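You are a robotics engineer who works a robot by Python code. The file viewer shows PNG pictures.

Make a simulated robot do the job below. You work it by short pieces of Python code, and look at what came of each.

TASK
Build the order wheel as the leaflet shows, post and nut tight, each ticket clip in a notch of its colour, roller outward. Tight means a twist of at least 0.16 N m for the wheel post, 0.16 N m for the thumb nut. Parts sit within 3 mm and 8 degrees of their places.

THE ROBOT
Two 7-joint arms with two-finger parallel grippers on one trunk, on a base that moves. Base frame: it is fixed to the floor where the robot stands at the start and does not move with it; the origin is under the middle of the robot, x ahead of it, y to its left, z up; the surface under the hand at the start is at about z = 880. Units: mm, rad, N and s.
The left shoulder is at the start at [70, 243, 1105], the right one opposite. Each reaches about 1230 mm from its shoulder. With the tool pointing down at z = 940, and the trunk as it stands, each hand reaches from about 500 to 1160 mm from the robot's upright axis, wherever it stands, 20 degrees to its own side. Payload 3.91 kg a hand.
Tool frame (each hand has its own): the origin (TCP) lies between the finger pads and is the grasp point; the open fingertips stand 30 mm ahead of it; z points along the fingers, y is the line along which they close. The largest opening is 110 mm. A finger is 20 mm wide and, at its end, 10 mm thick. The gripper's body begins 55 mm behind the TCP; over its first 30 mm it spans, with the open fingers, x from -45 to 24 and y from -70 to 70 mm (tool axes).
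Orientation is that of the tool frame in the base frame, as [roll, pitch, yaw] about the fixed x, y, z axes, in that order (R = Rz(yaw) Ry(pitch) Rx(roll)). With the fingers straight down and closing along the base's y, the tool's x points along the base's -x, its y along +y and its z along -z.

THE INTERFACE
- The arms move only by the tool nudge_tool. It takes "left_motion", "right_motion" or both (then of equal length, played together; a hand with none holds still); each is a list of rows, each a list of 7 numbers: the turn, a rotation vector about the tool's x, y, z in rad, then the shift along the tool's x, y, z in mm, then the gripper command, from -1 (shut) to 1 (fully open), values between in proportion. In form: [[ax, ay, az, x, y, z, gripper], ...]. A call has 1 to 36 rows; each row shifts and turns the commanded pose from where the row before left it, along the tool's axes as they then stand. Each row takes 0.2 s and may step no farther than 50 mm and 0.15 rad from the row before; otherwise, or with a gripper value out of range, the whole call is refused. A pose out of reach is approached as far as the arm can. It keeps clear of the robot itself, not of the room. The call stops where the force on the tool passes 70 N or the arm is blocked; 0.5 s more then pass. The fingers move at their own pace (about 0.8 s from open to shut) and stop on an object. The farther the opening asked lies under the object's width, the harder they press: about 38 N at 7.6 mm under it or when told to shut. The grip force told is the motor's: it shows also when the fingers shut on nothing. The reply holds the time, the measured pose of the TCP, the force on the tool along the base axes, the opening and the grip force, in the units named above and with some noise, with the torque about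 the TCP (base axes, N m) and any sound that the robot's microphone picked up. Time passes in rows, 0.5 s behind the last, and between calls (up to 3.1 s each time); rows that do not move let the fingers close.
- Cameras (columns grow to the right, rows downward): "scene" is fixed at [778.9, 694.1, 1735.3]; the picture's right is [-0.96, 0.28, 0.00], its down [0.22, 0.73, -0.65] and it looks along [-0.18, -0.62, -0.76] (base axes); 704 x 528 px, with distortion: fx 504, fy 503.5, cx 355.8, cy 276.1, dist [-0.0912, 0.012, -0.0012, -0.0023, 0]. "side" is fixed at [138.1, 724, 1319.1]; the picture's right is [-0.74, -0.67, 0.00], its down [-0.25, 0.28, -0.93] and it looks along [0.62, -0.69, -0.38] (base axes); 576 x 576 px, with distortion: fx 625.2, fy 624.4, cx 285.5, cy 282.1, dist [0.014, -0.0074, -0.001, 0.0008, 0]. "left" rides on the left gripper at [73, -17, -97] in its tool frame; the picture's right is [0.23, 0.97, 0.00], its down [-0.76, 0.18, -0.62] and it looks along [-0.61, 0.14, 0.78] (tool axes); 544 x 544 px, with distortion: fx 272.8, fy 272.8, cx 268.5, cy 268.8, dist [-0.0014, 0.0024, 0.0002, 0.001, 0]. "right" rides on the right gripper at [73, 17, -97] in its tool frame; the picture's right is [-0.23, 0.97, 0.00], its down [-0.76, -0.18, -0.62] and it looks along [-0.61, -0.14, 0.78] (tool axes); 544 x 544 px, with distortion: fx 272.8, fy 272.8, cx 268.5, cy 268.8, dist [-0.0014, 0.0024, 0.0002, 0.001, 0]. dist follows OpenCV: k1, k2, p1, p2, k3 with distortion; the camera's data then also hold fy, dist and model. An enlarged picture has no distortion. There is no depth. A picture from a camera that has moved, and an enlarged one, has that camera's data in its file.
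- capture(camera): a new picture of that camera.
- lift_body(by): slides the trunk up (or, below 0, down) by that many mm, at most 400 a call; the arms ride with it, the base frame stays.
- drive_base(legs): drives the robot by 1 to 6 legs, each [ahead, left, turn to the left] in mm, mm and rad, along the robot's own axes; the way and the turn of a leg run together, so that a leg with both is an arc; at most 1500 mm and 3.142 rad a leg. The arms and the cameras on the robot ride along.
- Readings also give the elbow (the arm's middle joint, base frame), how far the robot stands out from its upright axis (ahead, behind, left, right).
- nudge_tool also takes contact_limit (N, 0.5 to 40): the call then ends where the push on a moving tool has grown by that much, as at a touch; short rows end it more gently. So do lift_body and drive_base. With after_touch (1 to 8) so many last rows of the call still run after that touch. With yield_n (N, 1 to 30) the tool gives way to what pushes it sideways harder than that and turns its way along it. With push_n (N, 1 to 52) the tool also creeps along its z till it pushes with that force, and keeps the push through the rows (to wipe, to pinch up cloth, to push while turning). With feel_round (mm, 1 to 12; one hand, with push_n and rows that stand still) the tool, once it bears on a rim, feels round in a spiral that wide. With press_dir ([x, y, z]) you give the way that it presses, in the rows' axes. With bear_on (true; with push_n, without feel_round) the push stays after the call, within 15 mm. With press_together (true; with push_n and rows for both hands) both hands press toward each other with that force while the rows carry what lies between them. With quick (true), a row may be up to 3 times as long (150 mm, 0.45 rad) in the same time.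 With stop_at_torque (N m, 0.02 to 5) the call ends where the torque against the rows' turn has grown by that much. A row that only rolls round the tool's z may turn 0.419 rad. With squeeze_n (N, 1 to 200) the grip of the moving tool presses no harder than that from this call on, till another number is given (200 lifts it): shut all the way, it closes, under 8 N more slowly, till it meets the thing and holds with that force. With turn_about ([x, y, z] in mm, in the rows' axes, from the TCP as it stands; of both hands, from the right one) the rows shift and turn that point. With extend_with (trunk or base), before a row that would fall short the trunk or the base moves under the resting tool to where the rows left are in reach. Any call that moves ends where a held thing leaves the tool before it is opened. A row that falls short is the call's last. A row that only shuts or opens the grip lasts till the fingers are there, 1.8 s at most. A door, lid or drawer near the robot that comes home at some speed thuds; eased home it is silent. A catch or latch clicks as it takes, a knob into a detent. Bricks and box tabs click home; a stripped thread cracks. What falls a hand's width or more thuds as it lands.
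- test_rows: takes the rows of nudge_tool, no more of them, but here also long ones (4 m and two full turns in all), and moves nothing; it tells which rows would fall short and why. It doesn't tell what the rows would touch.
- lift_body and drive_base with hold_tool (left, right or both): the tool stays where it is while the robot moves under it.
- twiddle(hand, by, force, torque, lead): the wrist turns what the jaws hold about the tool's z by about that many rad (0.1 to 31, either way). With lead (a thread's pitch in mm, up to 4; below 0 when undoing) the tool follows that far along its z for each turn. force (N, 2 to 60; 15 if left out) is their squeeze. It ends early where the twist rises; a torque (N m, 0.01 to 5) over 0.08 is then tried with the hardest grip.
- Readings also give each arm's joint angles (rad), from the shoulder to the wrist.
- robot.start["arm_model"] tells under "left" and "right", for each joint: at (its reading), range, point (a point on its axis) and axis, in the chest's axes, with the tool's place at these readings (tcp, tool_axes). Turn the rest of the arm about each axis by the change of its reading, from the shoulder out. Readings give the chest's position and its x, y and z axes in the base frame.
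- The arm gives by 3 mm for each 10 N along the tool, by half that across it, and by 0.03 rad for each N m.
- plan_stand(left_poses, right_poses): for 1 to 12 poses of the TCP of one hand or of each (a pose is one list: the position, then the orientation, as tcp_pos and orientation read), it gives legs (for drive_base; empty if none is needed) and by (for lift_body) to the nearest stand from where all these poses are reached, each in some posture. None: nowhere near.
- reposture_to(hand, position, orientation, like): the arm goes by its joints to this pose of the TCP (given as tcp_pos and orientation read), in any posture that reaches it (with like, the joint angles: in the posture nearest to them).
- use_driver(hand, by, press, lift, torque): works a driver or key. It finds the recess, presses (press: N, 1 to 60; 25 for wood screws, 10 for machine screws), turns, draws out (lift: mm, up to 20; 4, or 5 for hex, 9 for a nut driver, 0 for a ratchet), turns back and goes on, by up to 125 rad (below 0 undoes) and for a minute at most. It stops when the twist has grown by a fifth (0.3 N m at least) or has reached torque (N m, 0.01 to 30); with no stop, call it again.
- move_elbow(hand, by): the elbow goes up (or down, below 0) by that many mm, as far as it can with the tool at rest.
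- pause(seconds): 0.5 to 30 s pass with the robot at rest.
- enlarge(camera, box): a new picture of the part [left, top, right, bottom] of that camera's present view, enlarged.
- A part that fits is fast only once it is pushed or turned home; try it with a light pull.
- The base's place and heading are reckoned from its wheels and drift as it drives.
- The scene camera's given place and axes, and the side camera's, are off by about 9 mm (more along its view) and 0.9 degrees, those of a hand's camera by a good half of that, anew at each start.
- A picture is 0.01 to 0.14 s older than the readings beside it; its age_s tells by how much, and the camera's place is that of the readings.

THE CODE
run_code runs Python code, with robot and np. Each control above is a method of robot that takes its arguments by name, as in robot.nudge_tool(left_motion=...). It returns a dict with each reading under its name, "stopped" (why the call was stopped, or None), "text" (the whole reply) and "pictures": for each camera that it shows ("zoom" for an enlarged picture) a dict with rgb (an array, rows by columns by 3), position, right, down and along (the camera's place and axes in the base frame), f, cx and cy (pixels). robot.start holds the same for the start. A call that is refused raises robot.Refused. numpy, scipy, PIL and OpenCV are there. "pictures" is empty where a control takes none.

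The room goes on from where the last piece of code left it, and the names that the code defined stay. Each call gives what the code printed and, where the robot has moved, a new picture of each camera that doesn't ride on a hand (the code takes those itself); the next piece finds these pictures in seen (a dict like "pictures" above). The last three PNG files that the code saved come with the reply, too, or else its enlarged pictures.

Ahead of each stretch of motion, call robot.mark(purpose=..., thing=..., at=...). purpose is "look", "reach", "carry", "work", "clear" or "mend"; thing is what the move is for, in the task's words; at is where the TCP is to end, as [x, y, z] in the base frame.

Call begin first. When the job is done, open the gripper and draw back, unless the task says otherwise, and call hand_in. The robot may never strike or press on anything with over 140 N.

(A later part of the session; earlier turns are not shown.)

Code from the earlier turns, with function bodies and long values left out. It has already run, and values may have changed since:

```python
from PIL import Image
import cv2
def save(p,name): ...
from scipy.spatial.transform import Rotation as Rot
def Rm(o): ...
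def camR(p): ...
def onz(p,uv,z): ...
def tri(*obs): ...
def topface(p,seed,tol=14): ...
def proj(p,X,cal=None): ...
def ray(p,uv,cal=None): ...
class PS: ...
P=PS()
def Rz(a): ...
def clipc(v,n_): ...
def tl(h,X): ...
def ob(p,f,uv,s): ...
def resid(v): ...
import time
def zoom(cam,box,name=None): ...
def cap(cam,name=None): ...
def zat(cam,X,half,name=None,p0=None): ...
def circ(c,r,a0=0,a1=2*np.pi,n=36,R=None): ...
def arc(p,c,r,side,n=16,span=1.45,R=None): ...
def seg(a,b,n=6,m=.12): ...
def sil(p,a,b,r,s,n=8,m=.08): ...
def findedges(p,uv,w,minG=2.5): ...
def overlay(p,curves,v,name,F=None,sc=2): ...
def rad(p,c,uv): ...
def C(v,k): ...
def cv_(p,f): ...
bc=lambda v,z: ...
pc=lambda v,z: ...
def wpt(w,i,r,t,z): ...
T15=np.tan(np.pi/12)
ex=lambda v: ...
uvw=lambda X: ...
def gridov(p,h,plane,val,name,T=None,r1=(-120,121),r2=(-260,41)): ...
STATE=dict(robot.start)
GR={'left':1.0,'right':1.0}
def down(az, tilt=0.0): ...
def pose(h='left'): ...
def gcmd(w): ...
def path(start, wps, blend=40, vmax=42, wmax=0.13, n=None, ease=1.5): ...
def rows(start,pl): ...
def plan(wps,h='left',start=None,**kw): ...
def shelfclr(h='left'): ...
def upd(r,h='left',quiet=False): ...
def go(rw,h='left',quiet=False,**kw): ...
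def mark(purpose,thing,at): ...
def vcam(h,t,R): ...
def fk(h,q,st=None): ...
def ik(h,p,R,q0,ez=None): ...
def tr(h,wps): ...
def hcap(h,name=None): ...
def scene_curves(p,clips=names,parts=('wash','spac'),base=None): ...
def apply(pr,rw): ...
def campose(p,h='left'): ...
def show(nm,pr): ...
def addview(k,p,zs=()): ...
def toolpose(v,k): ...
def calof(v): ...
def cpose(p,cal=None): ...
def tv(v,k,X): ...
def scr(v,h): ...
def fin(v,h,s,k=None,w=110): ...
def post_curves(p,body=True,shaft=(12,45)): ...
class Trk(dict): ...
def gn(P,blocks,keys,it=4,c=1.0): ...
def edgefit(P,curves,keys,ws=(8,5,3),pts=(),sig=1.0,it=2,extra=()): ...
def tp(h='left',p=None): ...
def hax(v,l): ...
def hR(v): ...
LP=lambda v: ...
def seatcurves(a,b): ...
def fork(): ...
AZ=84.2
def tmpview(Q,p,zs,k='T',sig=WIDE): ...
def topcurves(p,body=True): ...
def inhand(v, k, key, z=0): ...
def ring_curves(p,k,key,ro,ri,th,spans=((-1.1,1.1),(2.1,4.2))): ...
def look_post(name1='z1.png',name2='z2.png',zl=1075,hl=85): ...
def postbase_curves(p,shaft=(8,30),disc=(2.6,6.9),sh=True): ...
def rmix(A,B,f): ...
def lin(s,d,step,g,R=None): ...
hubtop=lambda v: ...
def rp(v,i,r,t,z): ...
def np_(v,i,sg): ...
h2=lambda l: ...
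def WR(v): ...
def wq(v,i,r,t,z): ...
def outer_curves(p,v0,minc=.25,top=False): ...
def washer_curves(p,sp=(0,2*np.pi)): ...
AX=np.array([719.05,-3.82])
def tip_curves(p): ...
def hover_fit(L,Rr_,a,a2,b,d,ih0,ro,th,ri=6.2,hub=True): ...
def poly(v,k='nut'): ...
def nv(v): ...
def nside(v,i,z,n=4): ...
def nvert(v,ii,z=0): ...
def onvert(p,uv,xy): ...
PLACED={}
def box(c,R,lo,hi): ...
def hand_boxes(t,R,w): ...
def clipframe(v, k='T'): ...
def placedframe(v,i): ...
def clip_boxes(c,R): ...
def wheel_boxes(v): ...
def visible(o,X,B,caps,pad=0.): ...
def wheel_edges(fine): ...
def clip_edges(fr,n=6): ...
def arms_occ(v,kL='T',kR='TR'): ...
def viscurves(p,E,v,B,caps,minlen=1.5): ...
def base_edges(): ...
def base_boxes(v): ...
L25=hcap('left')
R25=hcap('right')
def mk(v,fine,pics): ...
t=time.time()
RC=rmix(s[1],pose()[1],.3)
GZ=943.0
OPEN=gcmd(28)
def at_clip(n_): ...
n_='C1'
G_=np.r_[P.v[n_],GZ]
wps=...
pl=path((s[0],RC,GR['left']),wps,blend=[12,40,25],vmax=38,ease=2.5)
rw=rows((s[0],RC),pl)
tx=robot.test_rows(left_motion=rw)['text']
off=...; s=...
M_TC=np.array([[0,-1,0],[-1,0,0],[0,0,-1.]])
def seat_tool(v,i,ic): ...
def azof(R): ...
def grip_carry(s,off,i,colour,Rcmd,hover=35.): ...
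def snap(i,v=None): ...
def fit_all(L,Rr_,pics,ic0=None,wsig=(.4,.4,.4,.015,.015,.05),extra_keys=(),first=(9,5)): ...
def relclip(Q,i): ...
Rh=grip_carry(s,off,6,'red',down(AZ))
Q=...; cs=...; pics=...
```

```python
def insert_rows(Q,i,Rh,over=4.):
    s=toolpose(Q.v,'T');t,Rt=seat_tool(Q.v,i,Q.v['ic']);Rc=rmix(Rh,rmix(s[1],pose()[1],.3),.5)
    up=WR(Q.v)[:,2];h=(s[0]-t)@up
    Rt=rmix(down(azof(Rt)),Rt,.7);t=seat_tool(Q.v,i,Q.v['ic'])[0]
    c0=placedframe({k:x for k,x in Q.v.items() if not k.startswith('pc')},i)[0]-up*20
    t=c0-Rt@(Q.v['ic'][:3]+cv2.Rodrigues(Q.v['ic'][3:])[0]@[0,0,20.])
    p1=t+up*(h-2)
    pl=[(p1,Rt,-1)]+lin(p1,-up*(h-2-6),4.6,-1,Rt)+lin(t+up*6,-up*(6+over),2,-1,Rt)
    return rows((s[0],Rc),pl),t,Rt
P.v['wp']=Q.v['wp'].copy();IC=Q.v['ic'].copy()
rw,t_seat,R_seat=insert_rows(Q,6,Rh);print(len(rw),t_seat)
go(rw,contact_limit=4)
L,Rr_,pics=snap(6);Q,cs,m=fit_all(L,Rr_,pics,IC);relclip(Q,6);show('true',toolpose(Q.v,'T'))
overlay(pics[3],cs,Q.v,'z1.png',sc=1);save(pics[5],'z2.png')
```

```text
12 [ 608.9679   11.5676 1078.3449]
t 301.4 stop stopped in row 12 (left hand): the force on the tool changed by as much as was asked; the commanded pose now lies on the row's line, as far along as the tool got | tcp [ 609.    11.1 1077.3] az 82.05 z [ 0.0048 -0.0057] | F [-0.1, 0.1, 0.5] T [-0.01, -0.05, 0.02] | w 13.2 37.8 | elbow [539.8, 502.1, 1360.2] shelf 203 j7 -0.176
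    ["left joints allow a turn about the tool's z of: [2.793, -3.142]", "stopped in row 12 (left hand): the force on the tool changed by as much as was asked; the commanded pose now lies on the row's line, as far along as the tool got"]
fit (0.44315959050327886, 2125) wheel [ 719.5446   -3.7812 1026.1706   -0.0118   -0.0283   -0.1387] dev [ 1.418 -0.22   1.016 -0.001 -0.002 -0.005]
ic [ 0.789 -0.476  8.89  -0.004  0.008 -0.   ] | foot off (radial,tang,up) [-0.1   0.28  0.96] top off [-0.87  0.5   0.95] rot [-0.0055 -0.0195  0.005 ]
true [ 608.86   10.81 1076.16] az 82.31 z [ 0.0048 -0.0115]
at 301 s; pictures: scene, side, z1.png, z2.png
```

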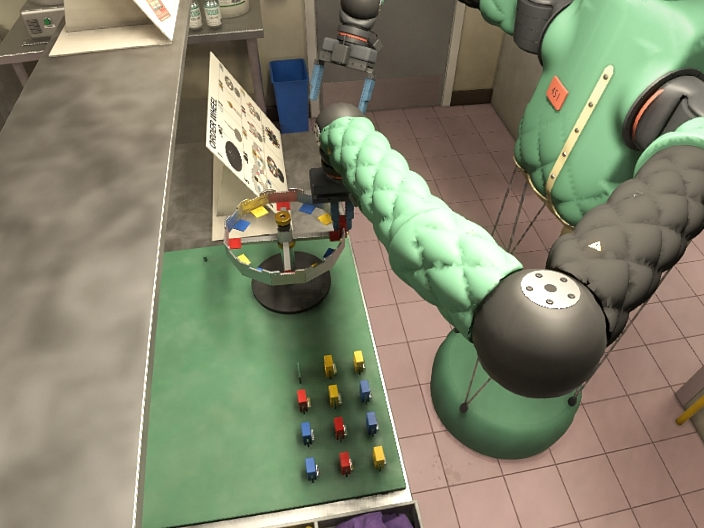

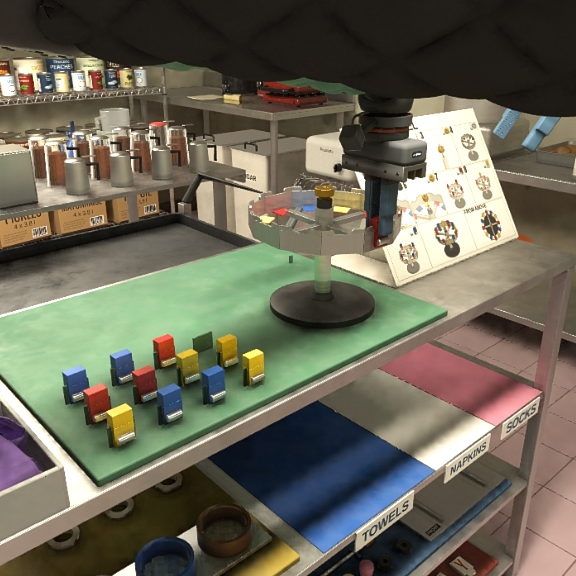

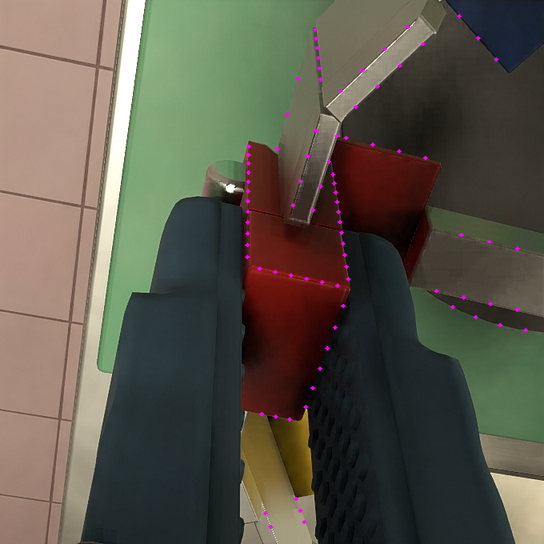

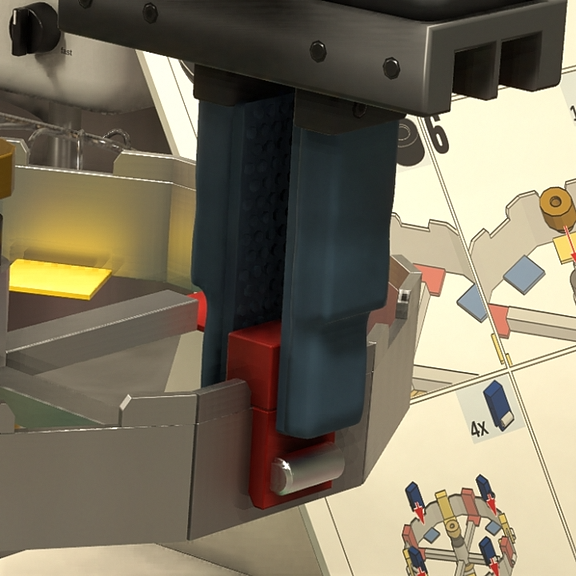

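```python
mark('work','red ticket clip',t_seat-[0,0,4])
r=go([[0,0,0,0,0,1.,-1]]*9,contact_limit=12)
L,Rr_,pics=snap(6);P.v['wp']=Q.v['wp'].copy();Q,cs,m=fit_all(L,Rr_,pics,IC,wsig=(.5,.5,.5,.02,.02,.05));relclip(Q,6);show('true',toolpose(Q.v,'T'))
save(pics[3],'z1.png');save(pics[5],'z2.png')
```

```text
t 303.4 stop stopped in row 7 (left hand): the force on the tool changed by as much as was asked; the commanded pose now lies on the row's line, as far along as the tool got | tcp [ 608.5    9.4 1076.5] az 81.99 z [ 0.0057 -0.0069] | F [0.4, 0.5, 1.8] T [0.02, -0.01, -0.01] | w 13.2 38.7 | elbow [540.8, 503.7, 1355.8] shelf 203 j7 -0.176
    ["left joints allow a turn about the tool's z of: [2.793, -3.142]", "stopped in row 7 (left hand): the force on the tool changed by as much as was asked; the commanded pose now lies on the row's line, as far along as the tool got"]
fit (0.42097718522221694, 2141) wheel [ 719.5954   -3.6815 1026.2063   -0.01     -0.0349   -0.137 ] dev [ 0.96  -0.661  0.02  -0.001 -0.001 -0.004]
ic [ 0.751 -0.456  8.95  -0.003  0.009 -0.001] | foot off (radial,tang,up) [0.11 0.58 0.84] top off [-0.93  0.74  0.83] rot [-0.0041 -0.0264  0.0032]
true [ 608.62   10.44 1075.43] az 82.27 z [ 0.0054 -0.0114]
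at 303 s; pictures: scene, side, z1.png, z2.png
```

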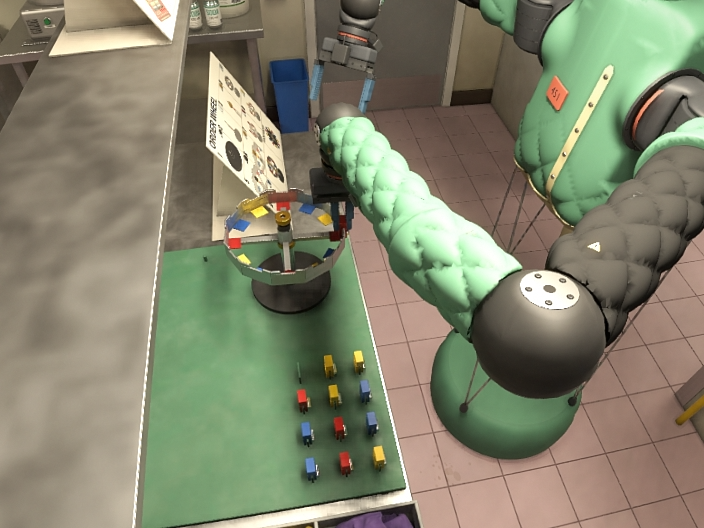

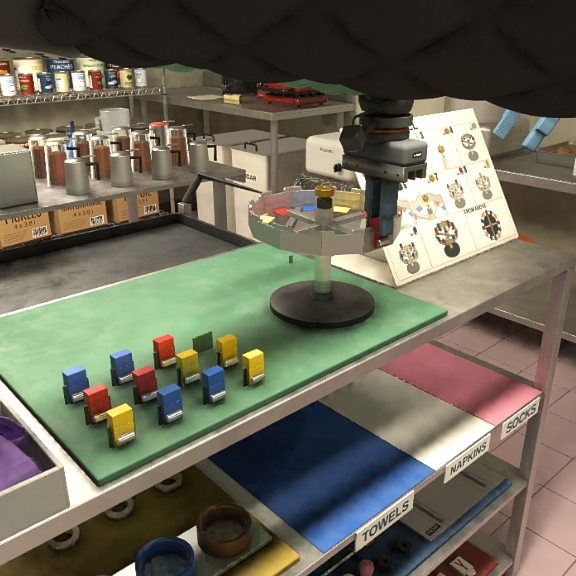

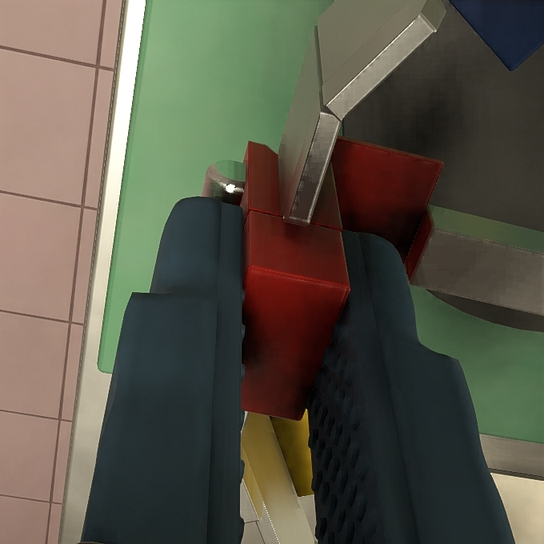

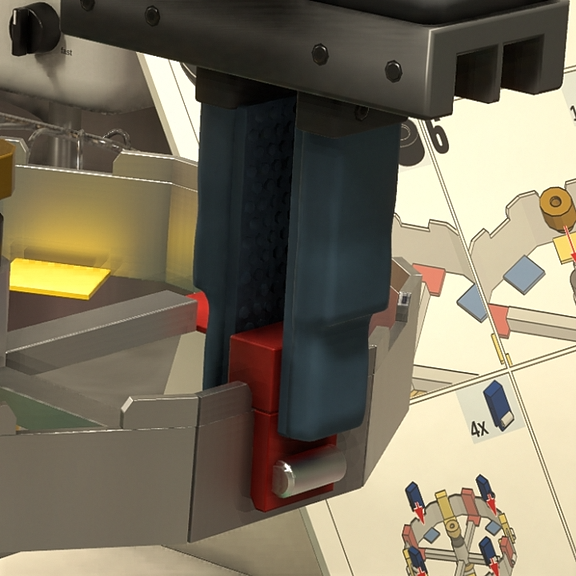

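```python
r=go([[0,0,0,0,0,-2.,-1]]*5,contact_limit=2.5)
L,Rr_,pics=snap(6);P.v['wp'][3:5]=0;Q,cs,m=fit_all(L,Rr_,pics,IC,wsig=(.5,.5,.5,.03,.03,.05),first=(14,9,5));relclip(Q,6);show('true',toolpose(Q.v,'T'))
save(pics[3],'z1.png');save(pics[5],'z2.png')
```

```text
t 304.7 stop None | tcp [ 607.8   10.4 1085.7] az 81.99 z [ 0.0047 -0.0067] | F [-0.8, -0.1, 0.0] T [0.01, 0.01, -0.01] | w 13.2 38.1 | elbow [540.0, 507.8, 1361.4] shelf 201 j7 -0.176
    ["left joints allow a turn about the tool's z of: [2.793, -3.142]"]
fit (0.44154369918531355, 2128) wheel [ 718.7427   -3.7298 1025.8179   -0.0016   -0.0005   -0.1381] dev [ 0.374  0.105 -0.27  -0.002 -0.002 -0.005]
ic [ 0.825 -0.481  8.788 -0.     0.017  0.002] | foot off (radial,tang,up) [0.08 0.07 5.96] top off [0.36 0.36 5.96] rot [-0.0073  0.0071  0.0021]
true [ 608.01   10.64 1083.94] az 82.30 z [ 0.0059 -0.0122]
at 305 s; pictures: scene, side, z1.png, z2.png
```

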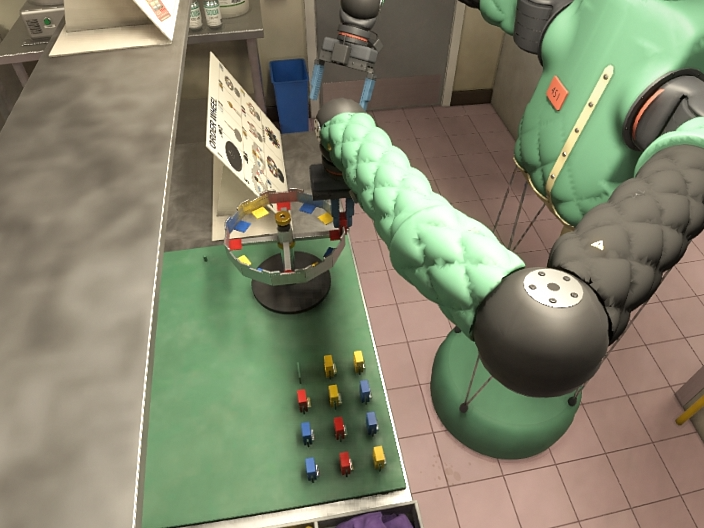

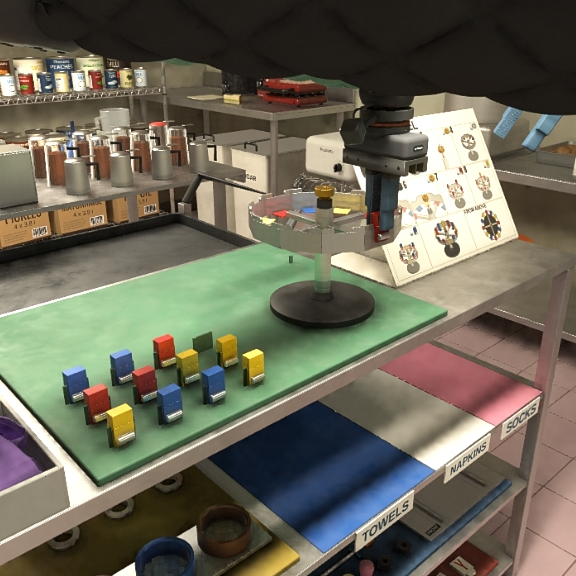

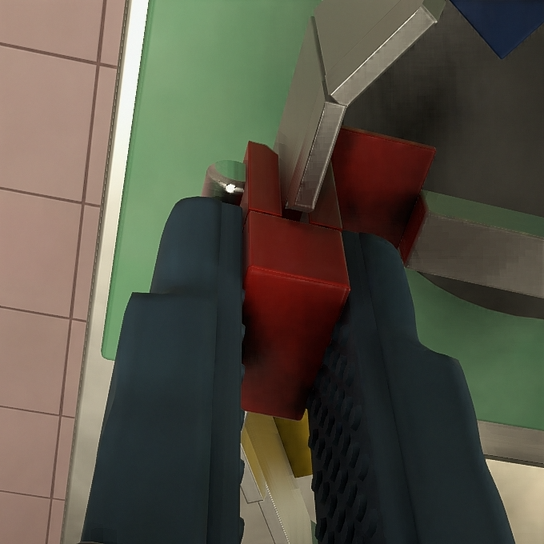

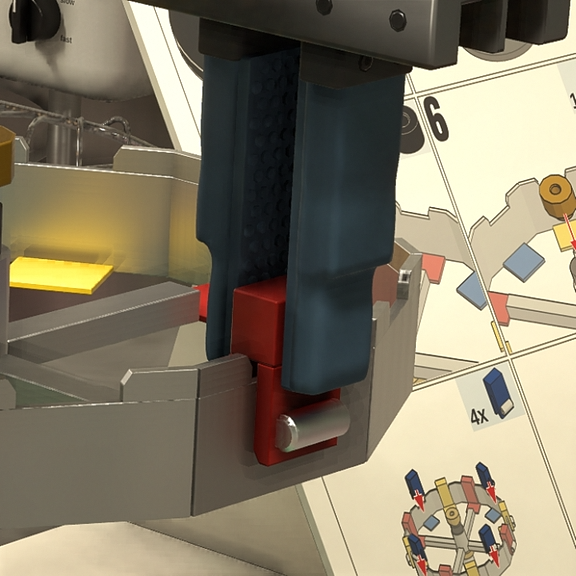

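```python
def crop(p,c,half,name,sc=6,marks=None):
    u,v=[int(x) for x in c];im=np.ascontiguousarray(p['rgb'][max(v-half,0):v+half,max(u-half,0):u+half]).astype(float)
    im=(255*(im/255)**.7).astype('uint8');im=cv2.resize(im,None,fx=sc,fy=sc,interpolation=cv2.INTER_CUBIC)
    if marks is not None:
        for q in marks: cv2.circle(im,tuple(int(x) for x in ((q-[max(u-half,0),max(v-half,0)]+.5)*sc-.5)),2,(0,255,255),-1)
    Image.fromarray(im).save(name)
c,R=clipframe(Q.v);v=Q.v
mk_=np.r_[seg(c+R@[2.5,-11.85,-15],c+R@[7,-11.85,-15],3,0),seg(c+R@[-7,-11.85,0],c+R@[7,-11.85,0],4,0),seg(c+R@[4,-11.85,-39.5],c+R@[7,-11.85,-39.5],2,0),seg(wq(v,6,113.07,-29,v['rim'][3]),wq(v,6,113.07,-12.5,v['rim'][3]),4,0),seg(wq(v,6,113.07,-29,0),wq(v,6,113.07,-12.5,0),4,0),seg(c+R@[-7,-11.85,-15],c+R@[-2.5,-11.85,-15],3,0)]
crop(pics[5],(250,390),90,'z1.png',5,proj(pics[5],mk_,v));crop(pics[3],(297,215),85,'z2.png',5,proj(pics[3],mk_,v))
zoom('right',[0,40,270,310],'z3.png')
```

```text
at 305 s; pictures: z1.png, z2.png, z3.png
```

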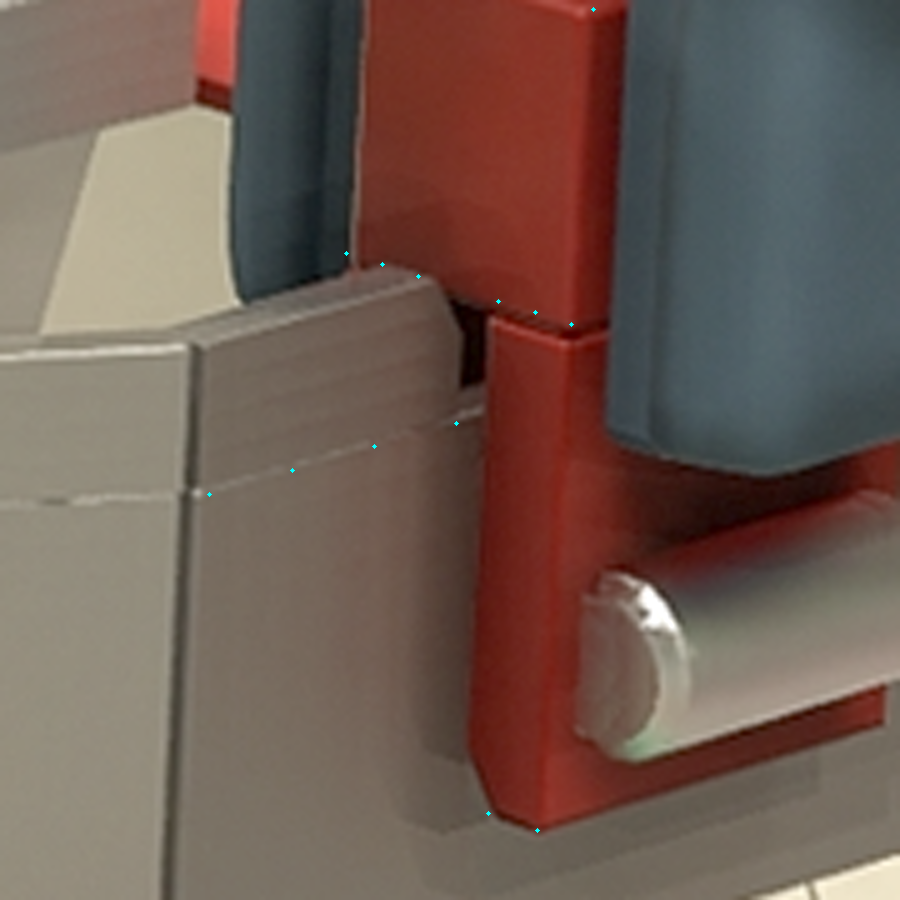

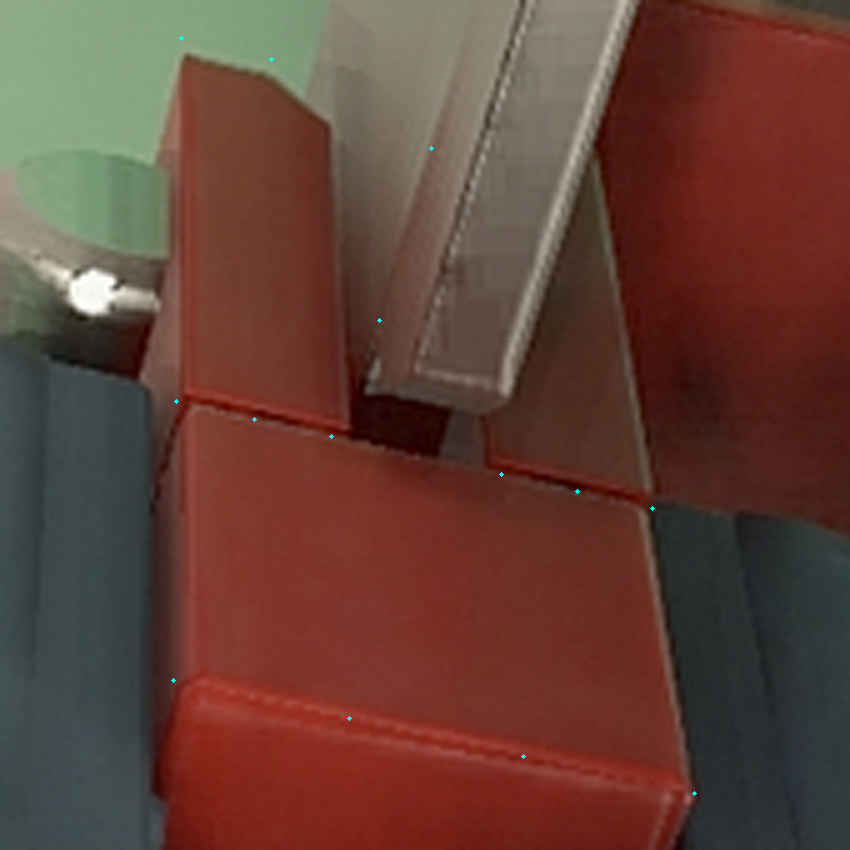

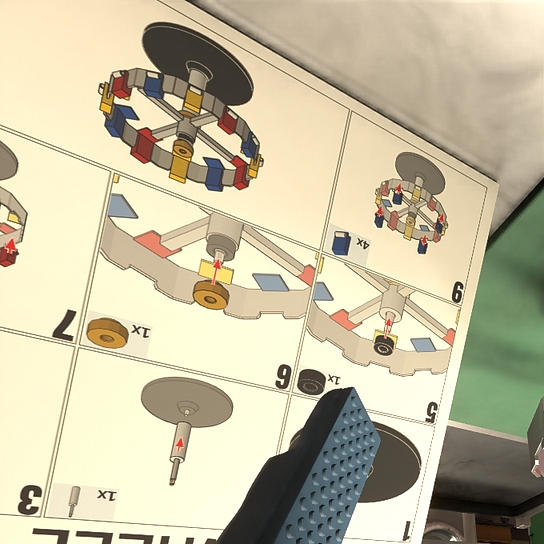

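```python
mark('work','red ticket clip',t_seat-[0,0,4])
r=go([[0,0,0,0,0,4.,-1]]*2+[[0,0,0,0,0,2.,-1]]*8,contact_limit=24)
pA=zat('side',placedframe(P.v,6)[0]+[0,0,-10],48,'z1.png')
r=go([[0,0,0,0,0,-2.,-1]]*4,contact_limit=2.5)
L,Rr_,pics=snap(6);P.v['cl'][2]=15.6;Q,cs,m=fit_all(L,Rr_,pics,IC,wsig=(.5,.5,.5,.03,.03,.05),first=(14,9,5));relclip(Q,6);show('true',toolpose(Q.v,'T'))
save(pics[5],'z2.png')
```

```text
t 307.0 stop stopped in row 9 (left hand): the force on the tool changed by as much as was asked; the commanded pose now lies on the row's line, as far along as the tool got | tcp [ 608.9    9.9 1075.2] az 81.99 z [ 0.0047 -0.0067] | F [0.1, 0.5, 4.1] T [0.0, -0.05, -0.01] | w 13.2 38.0 | elbow [538.3, 504.0, 1353.2] shelf 204 j7 -0.176
    ["left joints allow a turn about the tool's z of: [2.793, -3.142]", "stopped in row 9 (left hand): the force on the tool changed by as much as was asked; the commanded pose now lies on the row's line, as far along as the tool got"]
t 308.2 stop None | tcp [ 606.4   10.5 1083.5] az 81.93 z [ 0.0055 -0.0079] | F [1.9, 0.4, -0.3] T [0.02, -0.05, 0.03] | w 13.2 38.1 | elbow [539.5, 505.5, 1360.1] shelf 203 j7 -0.173
    ["left joints allow a turn about the tool's z of: [2.793, -3.142]"]
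fit (0.44093597087838876, 2127) wheel [ 718.5417   -3.6636 1025.776    -0.0014   -0.0009   -0.1324] dev [ 0.555 -0.158  1.417 -0.    -0.002 -0.004]
ic [ 1.061 -0.516  8.757 -0.002  0.003  0.001] | foot off (radial,tang,up) [0.45 0.59 3.56] top off [0.85 0.35 3.56] rot [ 0.0062  0.01   -0.0015]
true [ 607.22    9.9  1082.03] az 82.37 z [ 0.0074 -0.012 ]
at 308 s; pictures: scene, side, z1.png, z2.png
```

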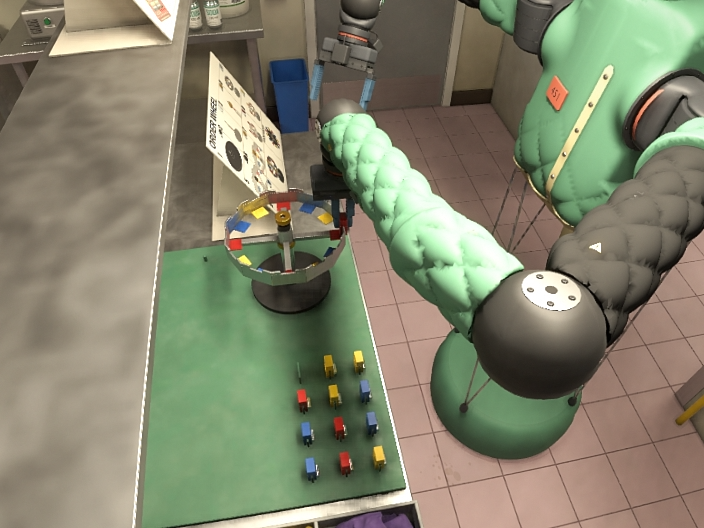

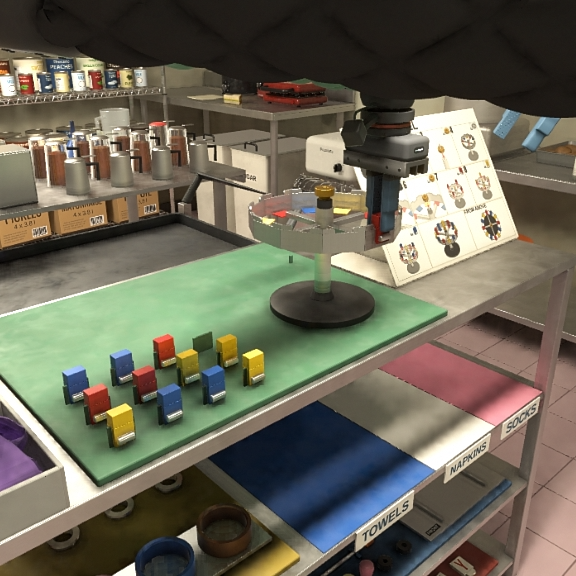

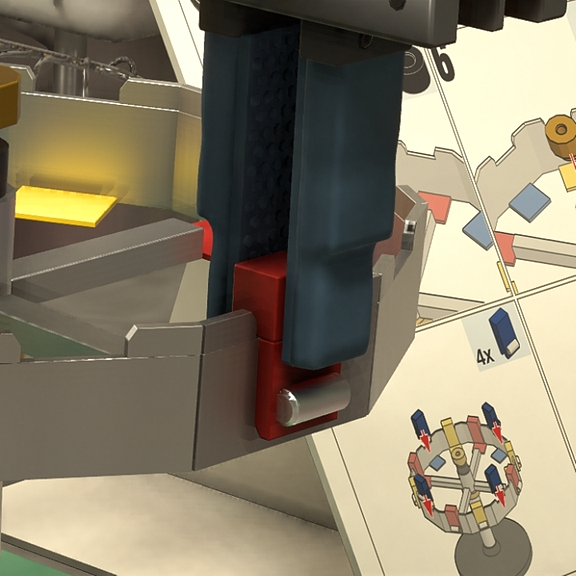

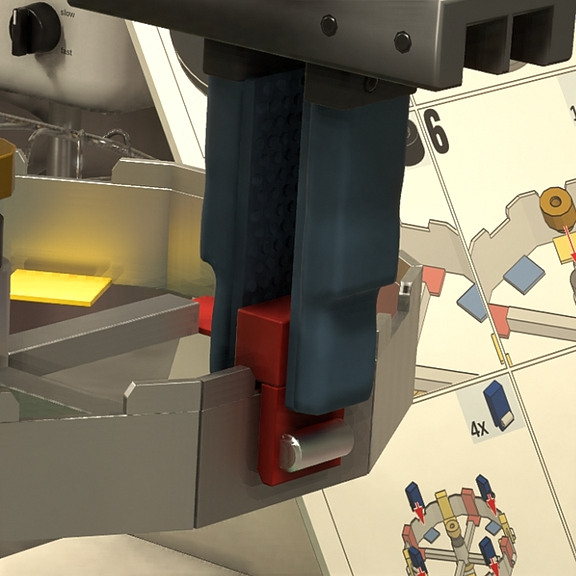

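```python
AX=np.array([719.15,-3.8]);RM=111.67;ZN=1054.3
def station(phi,ic,up=0.):
    # level wheel, notch at azimuth phi (deg): tool pose with the clip seated
    R=down(phi-90);c=np.r_[AX+RM*np.array([np.cos(np.radians(phi)),np.sin(np.radians(phi))]),ZN+15.6+up];return c-R@ic[:3],R
def arc_pl(phi0,phi1,ic,up,step=5.8,ease=3):
    n=int(np.ceil(abs(phi1-phi0)/step+ease));k=np.arange(n)+.5;w=np.minimum(1,np.minimum(k,n-k)/ease);f=np.cumsum(w)/w.sum()
    return [(*station(phi0+(phi1-phi0)*x,ic,up),-1) for x in f]
s=toolpose(Q.v,'T');IC=np.r_[0.8,-.45,8.9,0,0,0];phi=np.degrees(Q.v['wp'][5])+180
Rc=rmix(s[1],pose()[1],.6);PH=174.2
end=station(PH-90,IC,.4)
mark('work','wheel',end[0])
pl=[(*station(phi,IC,.4),-1)]+arc_pl(phi,PH-90,IC,.4)
rw=rows((s[0],Rc),pl);print(len(rw),np.round(rw[0],3),robot.test_rows(left_motion=rw)['text'])
r=go(rw,contact_limit=8)
P.v['wp']=np.r_[AX,1025.85,0,0,np.radians(PH-90-180)]
L,Rr_,pics=snap(6);Q,cs,m=fit_all(L,Rr_,pics,IC);relclip(Q,6);show('true',toolpose(Q.v,'T'));show('want',end)
overlay(pics[3],cs,Q.v,'z1.png',sc=1);save(pics[5],'z2.png')
```

```text
20 [ 0.007  0.009 -0.005  0.429  1.511  2.84  -1.   ] every row is in reach
t 315.8 stop None | tcp [ 730.   107.2 1079.8] az -5.61 z [-0.0055  0.0052] | F [-0.2, -0.1, 0.3] T [0.01, -0.02, -0.01] | w 13.2 37.9 | elbow [509.8, 554.7, 1349.7] shelf 103 j7 -2.033
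    ["left joints allow a turn about the tool's z of: [0.873, -5.061]"]
fit (0.3853150737531722, 1772) wheel [ 719.4444   -3.0411 1025.816    -0.0025   -0.0004   -1.6503] dev [-0.775 -0.428  1.442 -0.004 -0.    -0.004]
ic [ 0.247 -0.402  8.911  0.004  0.036  0.002] | foot off (radial,tang,up) [ 0.08 -1.67  0.9 ] top off [-0.16 -0.5   0.88] rot [-0.0296 -0.0066 -0.0167]
true [ 728.56  107.8  1079.38] az -5.42 z [-0.006   0.0009]
want [ 729.59  106.93 1079.2 ] az -5.80 z [0. 0.]
at 316 s; pictures: scene, side, z1.png, z2.png
```

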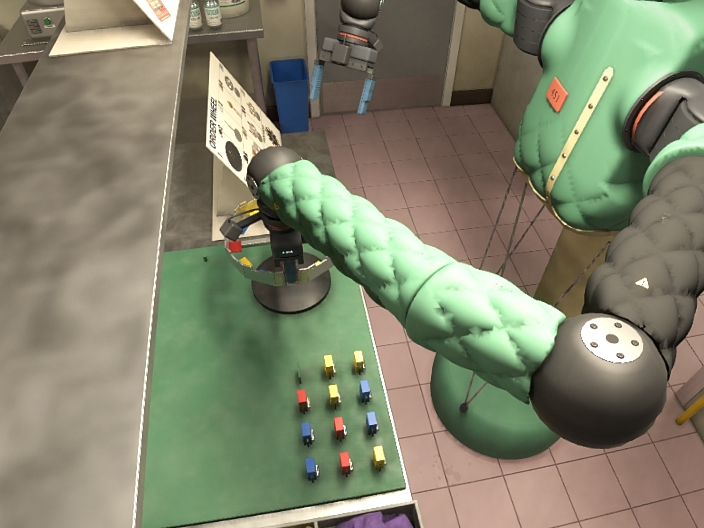

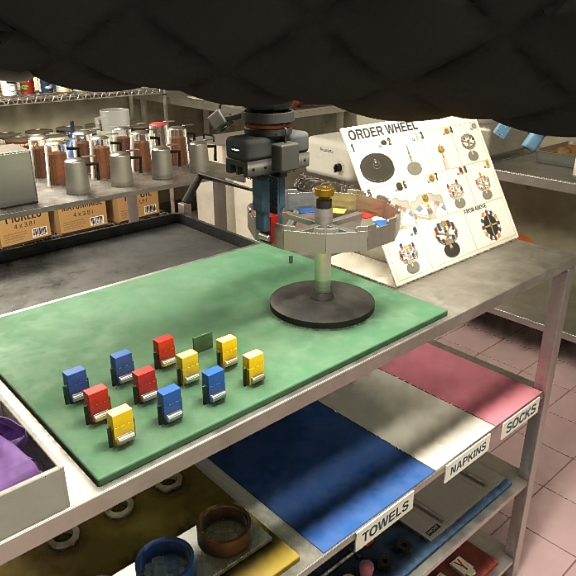

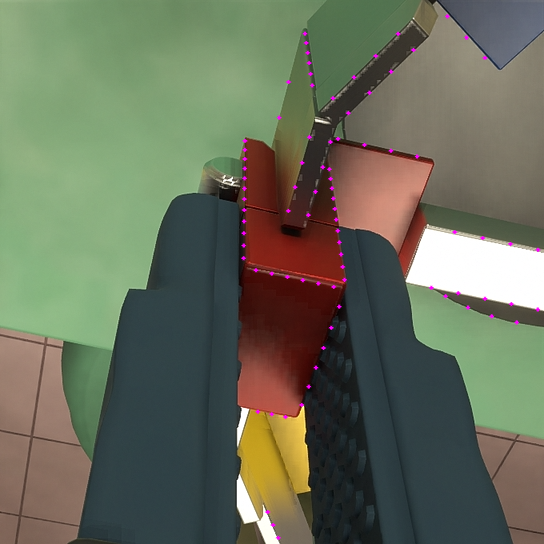

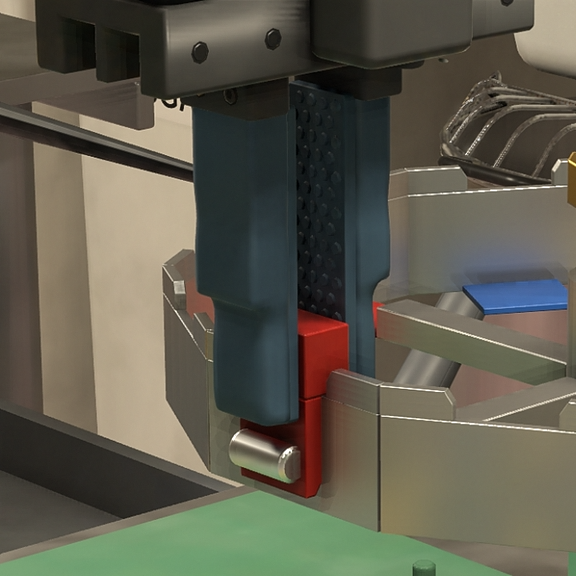

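```python
def fit_all(L,Rr_,pics,ic0=None,wsig=(.6,.6,.4,.015,.015,.05),extra_keys=(),first=(9,5)):
    Q=fork();tmpview(Q,L,[p for p in pics if p['cam']=='left']);tmpview(Q,Rr_,[p for p in pics if p['cam']=='right'],'TR');Q.add('wp',P.v['wp'],wsig)
    ks=['vT','vTR','wp']
    if ic0 is not None: Q.add('ic',ic0,[.7,.3,.7,.004,.005,.004]);ks.append('ic')
    for k in extra_keys: Q.add(k,np.zeros(6),[1,1,2,.05,.05,.05])
    def mk2(fine,pp,clip):
        B,caps=arms_occ(Q.v);B=B+wheel_boxes(Q.v)+base_boxes(Q.v);E=wheel_edges(fine)+base_edges()
        if ic0 is not None:
            B+=clip_boxes(*clipframe(Q.v))
            if clip: E=E+clip_edges(clipframe)
        if clip:
            for k in extra_keys: E=E+clip_edges(lambda v,k=k:placedframe(v,int(k[2:])))
        return sum([viscurves(p,E,Q.v,B,caps) for p in pp],[])
    edgefit(Q,mk2(False,pics[:3],False),['vTR','wp'],first)
    edgefit(Q,mk2(False,pics[:3]+pics[4:5],False),['vT','vTR','wp'],(6,))
    cs=mk2(False,pics,True);edgefit(Q,cs,ks+list(extra_keys),(8,5))
    cs=mk2(True,pics,True);m=edgefit(Q,cs,ks+list(extra_keys),(3,))
    print('fit',m,'wheel',Q.v['wp'].round(4),'dev',Q.v['vT'].round(3))
    return Q,cs,m
def release_and_reach(s,Rcmd,n_,colour,sink):
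    # s: estimated pose; let go, rise off the clip and go down round the next one
    G_=np.r_[P.v[n_],GZ];Rc=rmix(Rcmd,rmix(tp()[1],pose()[1],.4),.4);az0=azof(Rc)
    mark('clear',LASTC[0]+' ticket clip',s[0]+[0,0,32])
    go([[0,0,0,0,0,float(sink),gcmd(21)],[0,0,0,0,0,0,OPEN]],quiet=True)
    p0=s[0]-[0,0,sink];d_=G_[:2]-p0[:2];d_/=np.linalg.norm(d_)
    # leave the wheel's circle before sinking
    t=next(t for t in np.arange(20,300,5.) if np.linalg.norm(p0[:2]+d_*t-AX)>178)
    mark('reach',colour+' ticket clip',G_)
    wps=[(p0+[0,0,40],down(az0),OPEN),((*(p0[:2]+d_*t),1112),down(az0+(AZ-az0)*.35),OPEN),((*G_[:2],1000),down(AZ),OPEN),(G_,down(AZ),OPEN)]
    pl=path((p0,Rc,OPEN),wps,blend=[12,28,22],vmax=38,wmax=.14,ease=2.5)
    for q in pl[3:]:
        r_=np.linalg.norm(q[0][:2]-AX)
        if (r_<150 and q[0][2]<1106) or (r_<190 and q[0][2]<1030): print('path low',r_,q[0]);return None
    rw=rows((p0,Rc),pl);tx=robot.test_rows(left_motion=rw)['text']
    if not tx.startswith('every'): print(tx);return None
    go(rw);return at_clip(n_)
def to_hover(n_,i,colour,res):
    s,off,a,cs,Q,m=res
    if m[0]>.6 or m[1]<30 or np.abs(off[:2]).max()>3 or not 7.5<off[2]<12: print('CHECK clip');return None
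    Rh=grip_carry(s,off,i,colour,down(AZ))
    if Rh is None: return None
    L,Rr_,pics=snap(i);Q,cs,m=fit_all(L,Rr_,pics,np.r_[0.3,-.4,off[2]-.5,0,0,0]);bot,rot=relclip(Q,i)
    return Q,cs,m,pics,Rh,bot,rot
PLACED[6]='red';LASTC=['red'];P.v['wp']=Q.v['wp'].copy()
s=toolpose(Q.v,'T')
res=release_and_reach(s,end[1],'C2','red',.6)
if res: 
    hv=to_hover('C2',9,'red',res)
    if hv: Q,cs,m,pics,Rh,bot,rot=hv;overlay(pics[3],cs,Q.v,'z1.png',sc=1);overlay(pics[5],cs,Q.v,'z2.png',sc=1);save(pics[0],'z3.png')
```

```text
t 320.9 stop None | tcp [756.  286.4 943.4] az 84.00 z [-0.0021 -0.0048] | F [0.4, -0.3, -1.0] T [0.01, 0.02, -0.01] | w 28.2 0.1 | elbow [437.0, 646.5, 1289.8] shelf 208 j7 -0.747
    ["left joints allow a turn about the tool's z of: [2.094, -3.665]"]
C2 fit (0.2581910438029158, 56) off [-0.71 -0.35  9.97] dev [ 0.836 -0.624 -1.18   0.003 -0.003  0.   ]
true [756.75 285.25 943.17] az 84.10 z [-0.0028 -0.007 ]
t 321.6 stop None | tcp [756.6 283.5 943.8] az 84.00 z [-0.0039 -0.0026] | F [-0.9, -0.1, -0.3] T [-0.01, -0.02, -0.01] | w 13.1 37.9 | elbow [431.5, 645.2, 1289.5] shelf 207 j7 -0.747
    ["left joints allow a turn about the tool's z of: [2.094, -3.665]"]
t 324.9 stop None | tcp [ 609.9    5.7 1115.3] az 85.08 z [-0.0074  0.0026] | F [1.1, 0.1, 0.2] T [0.01, 0.0, -0.01] | w 13.1 37.6 | elbow [544.0, 501.9, 1380.0] shelf 187 j7 -0.129
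    ["left joints allow a turn about the tool's z of: [2.793, -3.142]"]
fit (0.39112098169257453, 2285) wheel [ 719.2939   -2.9943 1025.8334   -0.0016   -0.0001   -1.6593] dev [ 1.377  0.016  0.511 -0.    -0.002 -0.001]
ic [ 0.323 -0.428  9.316 -0.004  0.     0.001] | foot off (radial,tang,up) [-0.99  0.03 36.41] top off [-1.03  0.07 36.41] rot [-0.0009 -0.001   0.0038]
at 325 s; pictures: scene, side, z1.png, z2.png, z3.png
```

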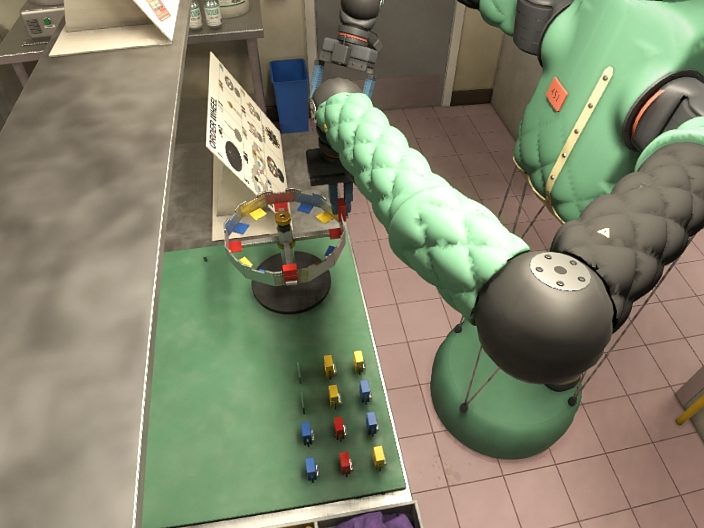

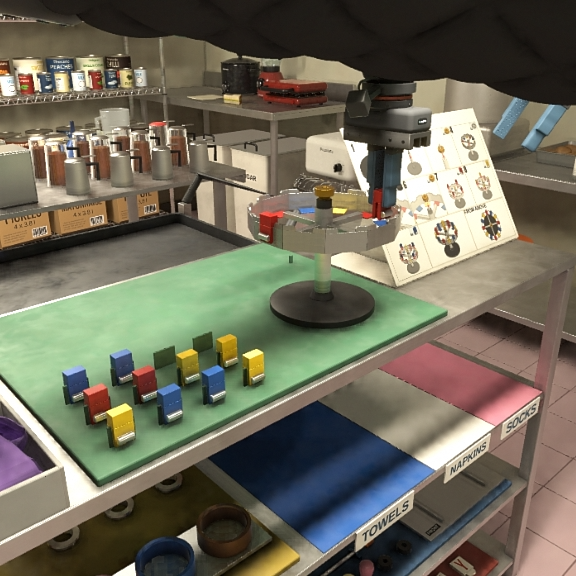

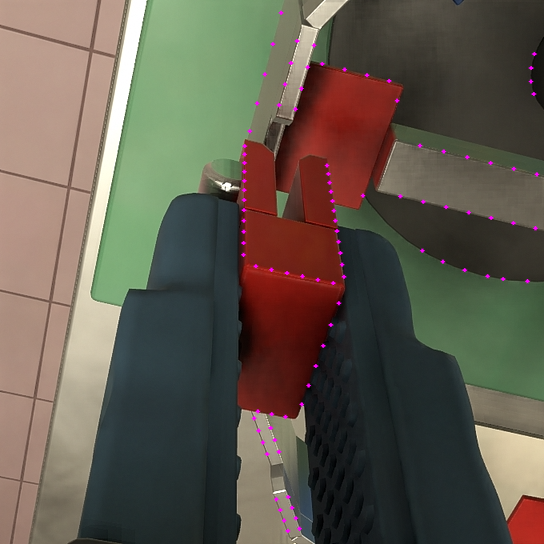

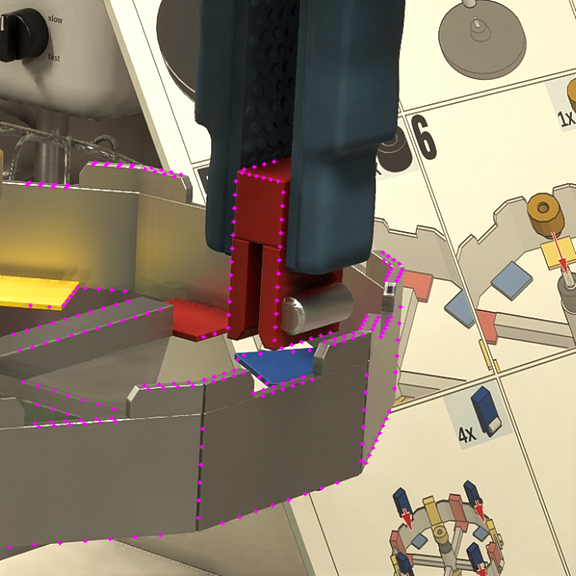

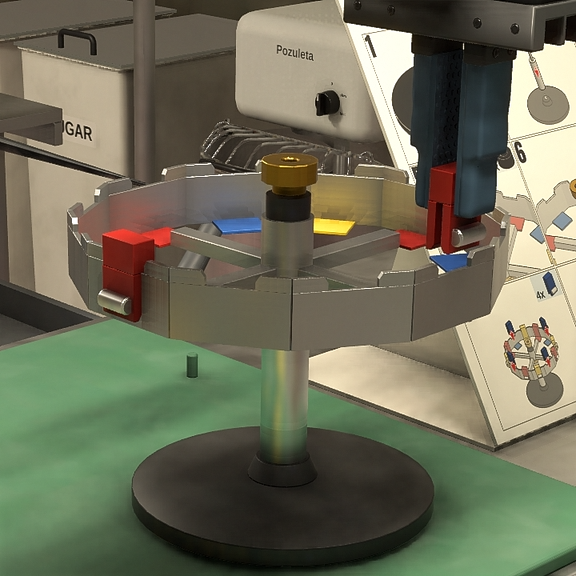

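```python
def base_xy(Q,pics):
    B,caps=arms_occ(Q.v);B=B+wheel_boxes(Q.v)+base_boxes(Q.v)
    cs=sum([viscurves(p,base_edges(),Q.v,B,caps) for p in pics[:2]],[]);Q2=PS();Q2.v=dict(Q.v);Q2.pr=dict(Q.pr);Q2.add('base',P.v['base'],[2,2,.01,.01,.01])
    edgefit(Q2,cs,['base'],(4,3));return Q2.v['base'][:2]
def hang_and_turn(hv,i,colour,i_next):
    global AX
    Q,cs,m,pics,Rh,bot,rot=hv
    if m[0]>.6 or np.abs(bot[:2]).max()>3.5 or not 32<bot[2]<39 or np.abs(rot).max()>.04: print('CHECK hover');return None
    b_=base_xy(Q,pics);print('base',b_.round(2))
    AX=.5*b_+.5*Q.v['wp'][:2] if np.linalg.norm(b_-Q.v['wp'][:2])>.9 else .7*b_+.3*Q.v['wp'][:2]
    P.v['base'][:2]=b_;P.v['wp']=Q.v['wp'].copy()
    ic=np.r_[Q.v['ic'][:3],0,0,0];s=toolpose(Q.v,'T');Rc=rmix(Rh,rmix(s[1],pose()[1],.3),.5)
    c0=placedframe(P.v,i)[0];phi=(np.degrees(Q.v['wp'][5])+30*i)%360;Rt=down(phi-90);t=c0-Rt@ic[:3]+[0,0,.2]
    p1=np.r_[t[:2],s[0][2]-2];h=p1[2]-t[2]
    pl=[(p1,Rt,-1)]+lin(p1,[0,0,-(h-2)],4.8,-1,Rt)+[(t,Rt,-1)]
    r=go(rows((s[0],Rc),pl),contact_limit=4)
    if r['stopped'] or np.linalg.norm(r['left_force'])>5: print('CHECK insertion');return None
    PLACED[i]=colour;LASTC[0]=colour
    if i_next is None: endp=(t,Rt);phi1=phi
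    else:
        phi1=PH-30*((i_next-i)%12);endp=station(phi1,ic,.2)
        mark('work','wheel',endp[0])
        pl=arc_pl(phi,phi1,ic,.2,ease=3 if phi-phi1>45 else 2)
        r=go(rows((t,Rt),pl))
        P.v['wp']=np.r_[AX,1025.85,0,0,np.radians(phi1-30*i+.6)]
    del PLACED[i]
    L,Rr_,pics=snap(i);Q,cs,m=fit_all(L,Rr_,pics,ic);bot,rot=relclip(Q,i);PLACED[i]=colour;P.v['wp']=Q.v['wp'].copy()
    if m[0]>.6 or np.abs(bot[:2]).max()>2.5 or not -1.5<bot[2]<2.5 or np.linalg.norm(STATE['left_force'])>6: print('CHECK seat');return None
    return toolpose(Q.v,'T'),endp[1],max(bot[2]-.2,0),pics
out=hang_and_turn(hv,9,'red',0)
if out: save(out[3][5],'z1.png');save(out[3][0],'z2.png')
```

```text
base [719.38  -3.93]
t 327.0 stop None | tcp [ 606.     5.8 1079.2] az 85.14 z [0.0037 0.0017] | F [-0.3, 0.2, 0.4] T [-0.05, 0.0, -0.02] | w 13.1 38.3 | elbow [545.4, 496.4, 1358.8] shelf 204 j7 -0.113
    ["left joints allow a turn about the tool's z of: [2.793, -3.142]"]
t 331.1 stop None | tcp [ 730.1  106.7 1079.5] az -5.50 z [0.0034 0.0043] | F [0.3, 2.1, 1.4] T [0.05, 0.04, 0.03] | w 13.1 38.4 | elbow [509.2, 557.2, 1351.5] shelf 105 j7 -2.028
    ["left joints allow a turn about the tool's z of: [0.873, -5.061]"]
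fit (0.3747265454364841, 1762) wheel [ 718.8567   -3.9964 1025.8477   -0.0115    0.0031   -3.2261] dev [-1.393 -0.997  0.441 -0.007  0.    -0.002]
ic [-0.02  -0.393  9.349 -0.001  0.009  0.002] | foot off (radial,tang,up) [-0.17 -0.99  0.62] top off [-0.55 -0.59  0.61] rot [-0.0099 -0.0096 -0.0109]
at 331 s; pictures: scene, side, z1.png, z2.png
```

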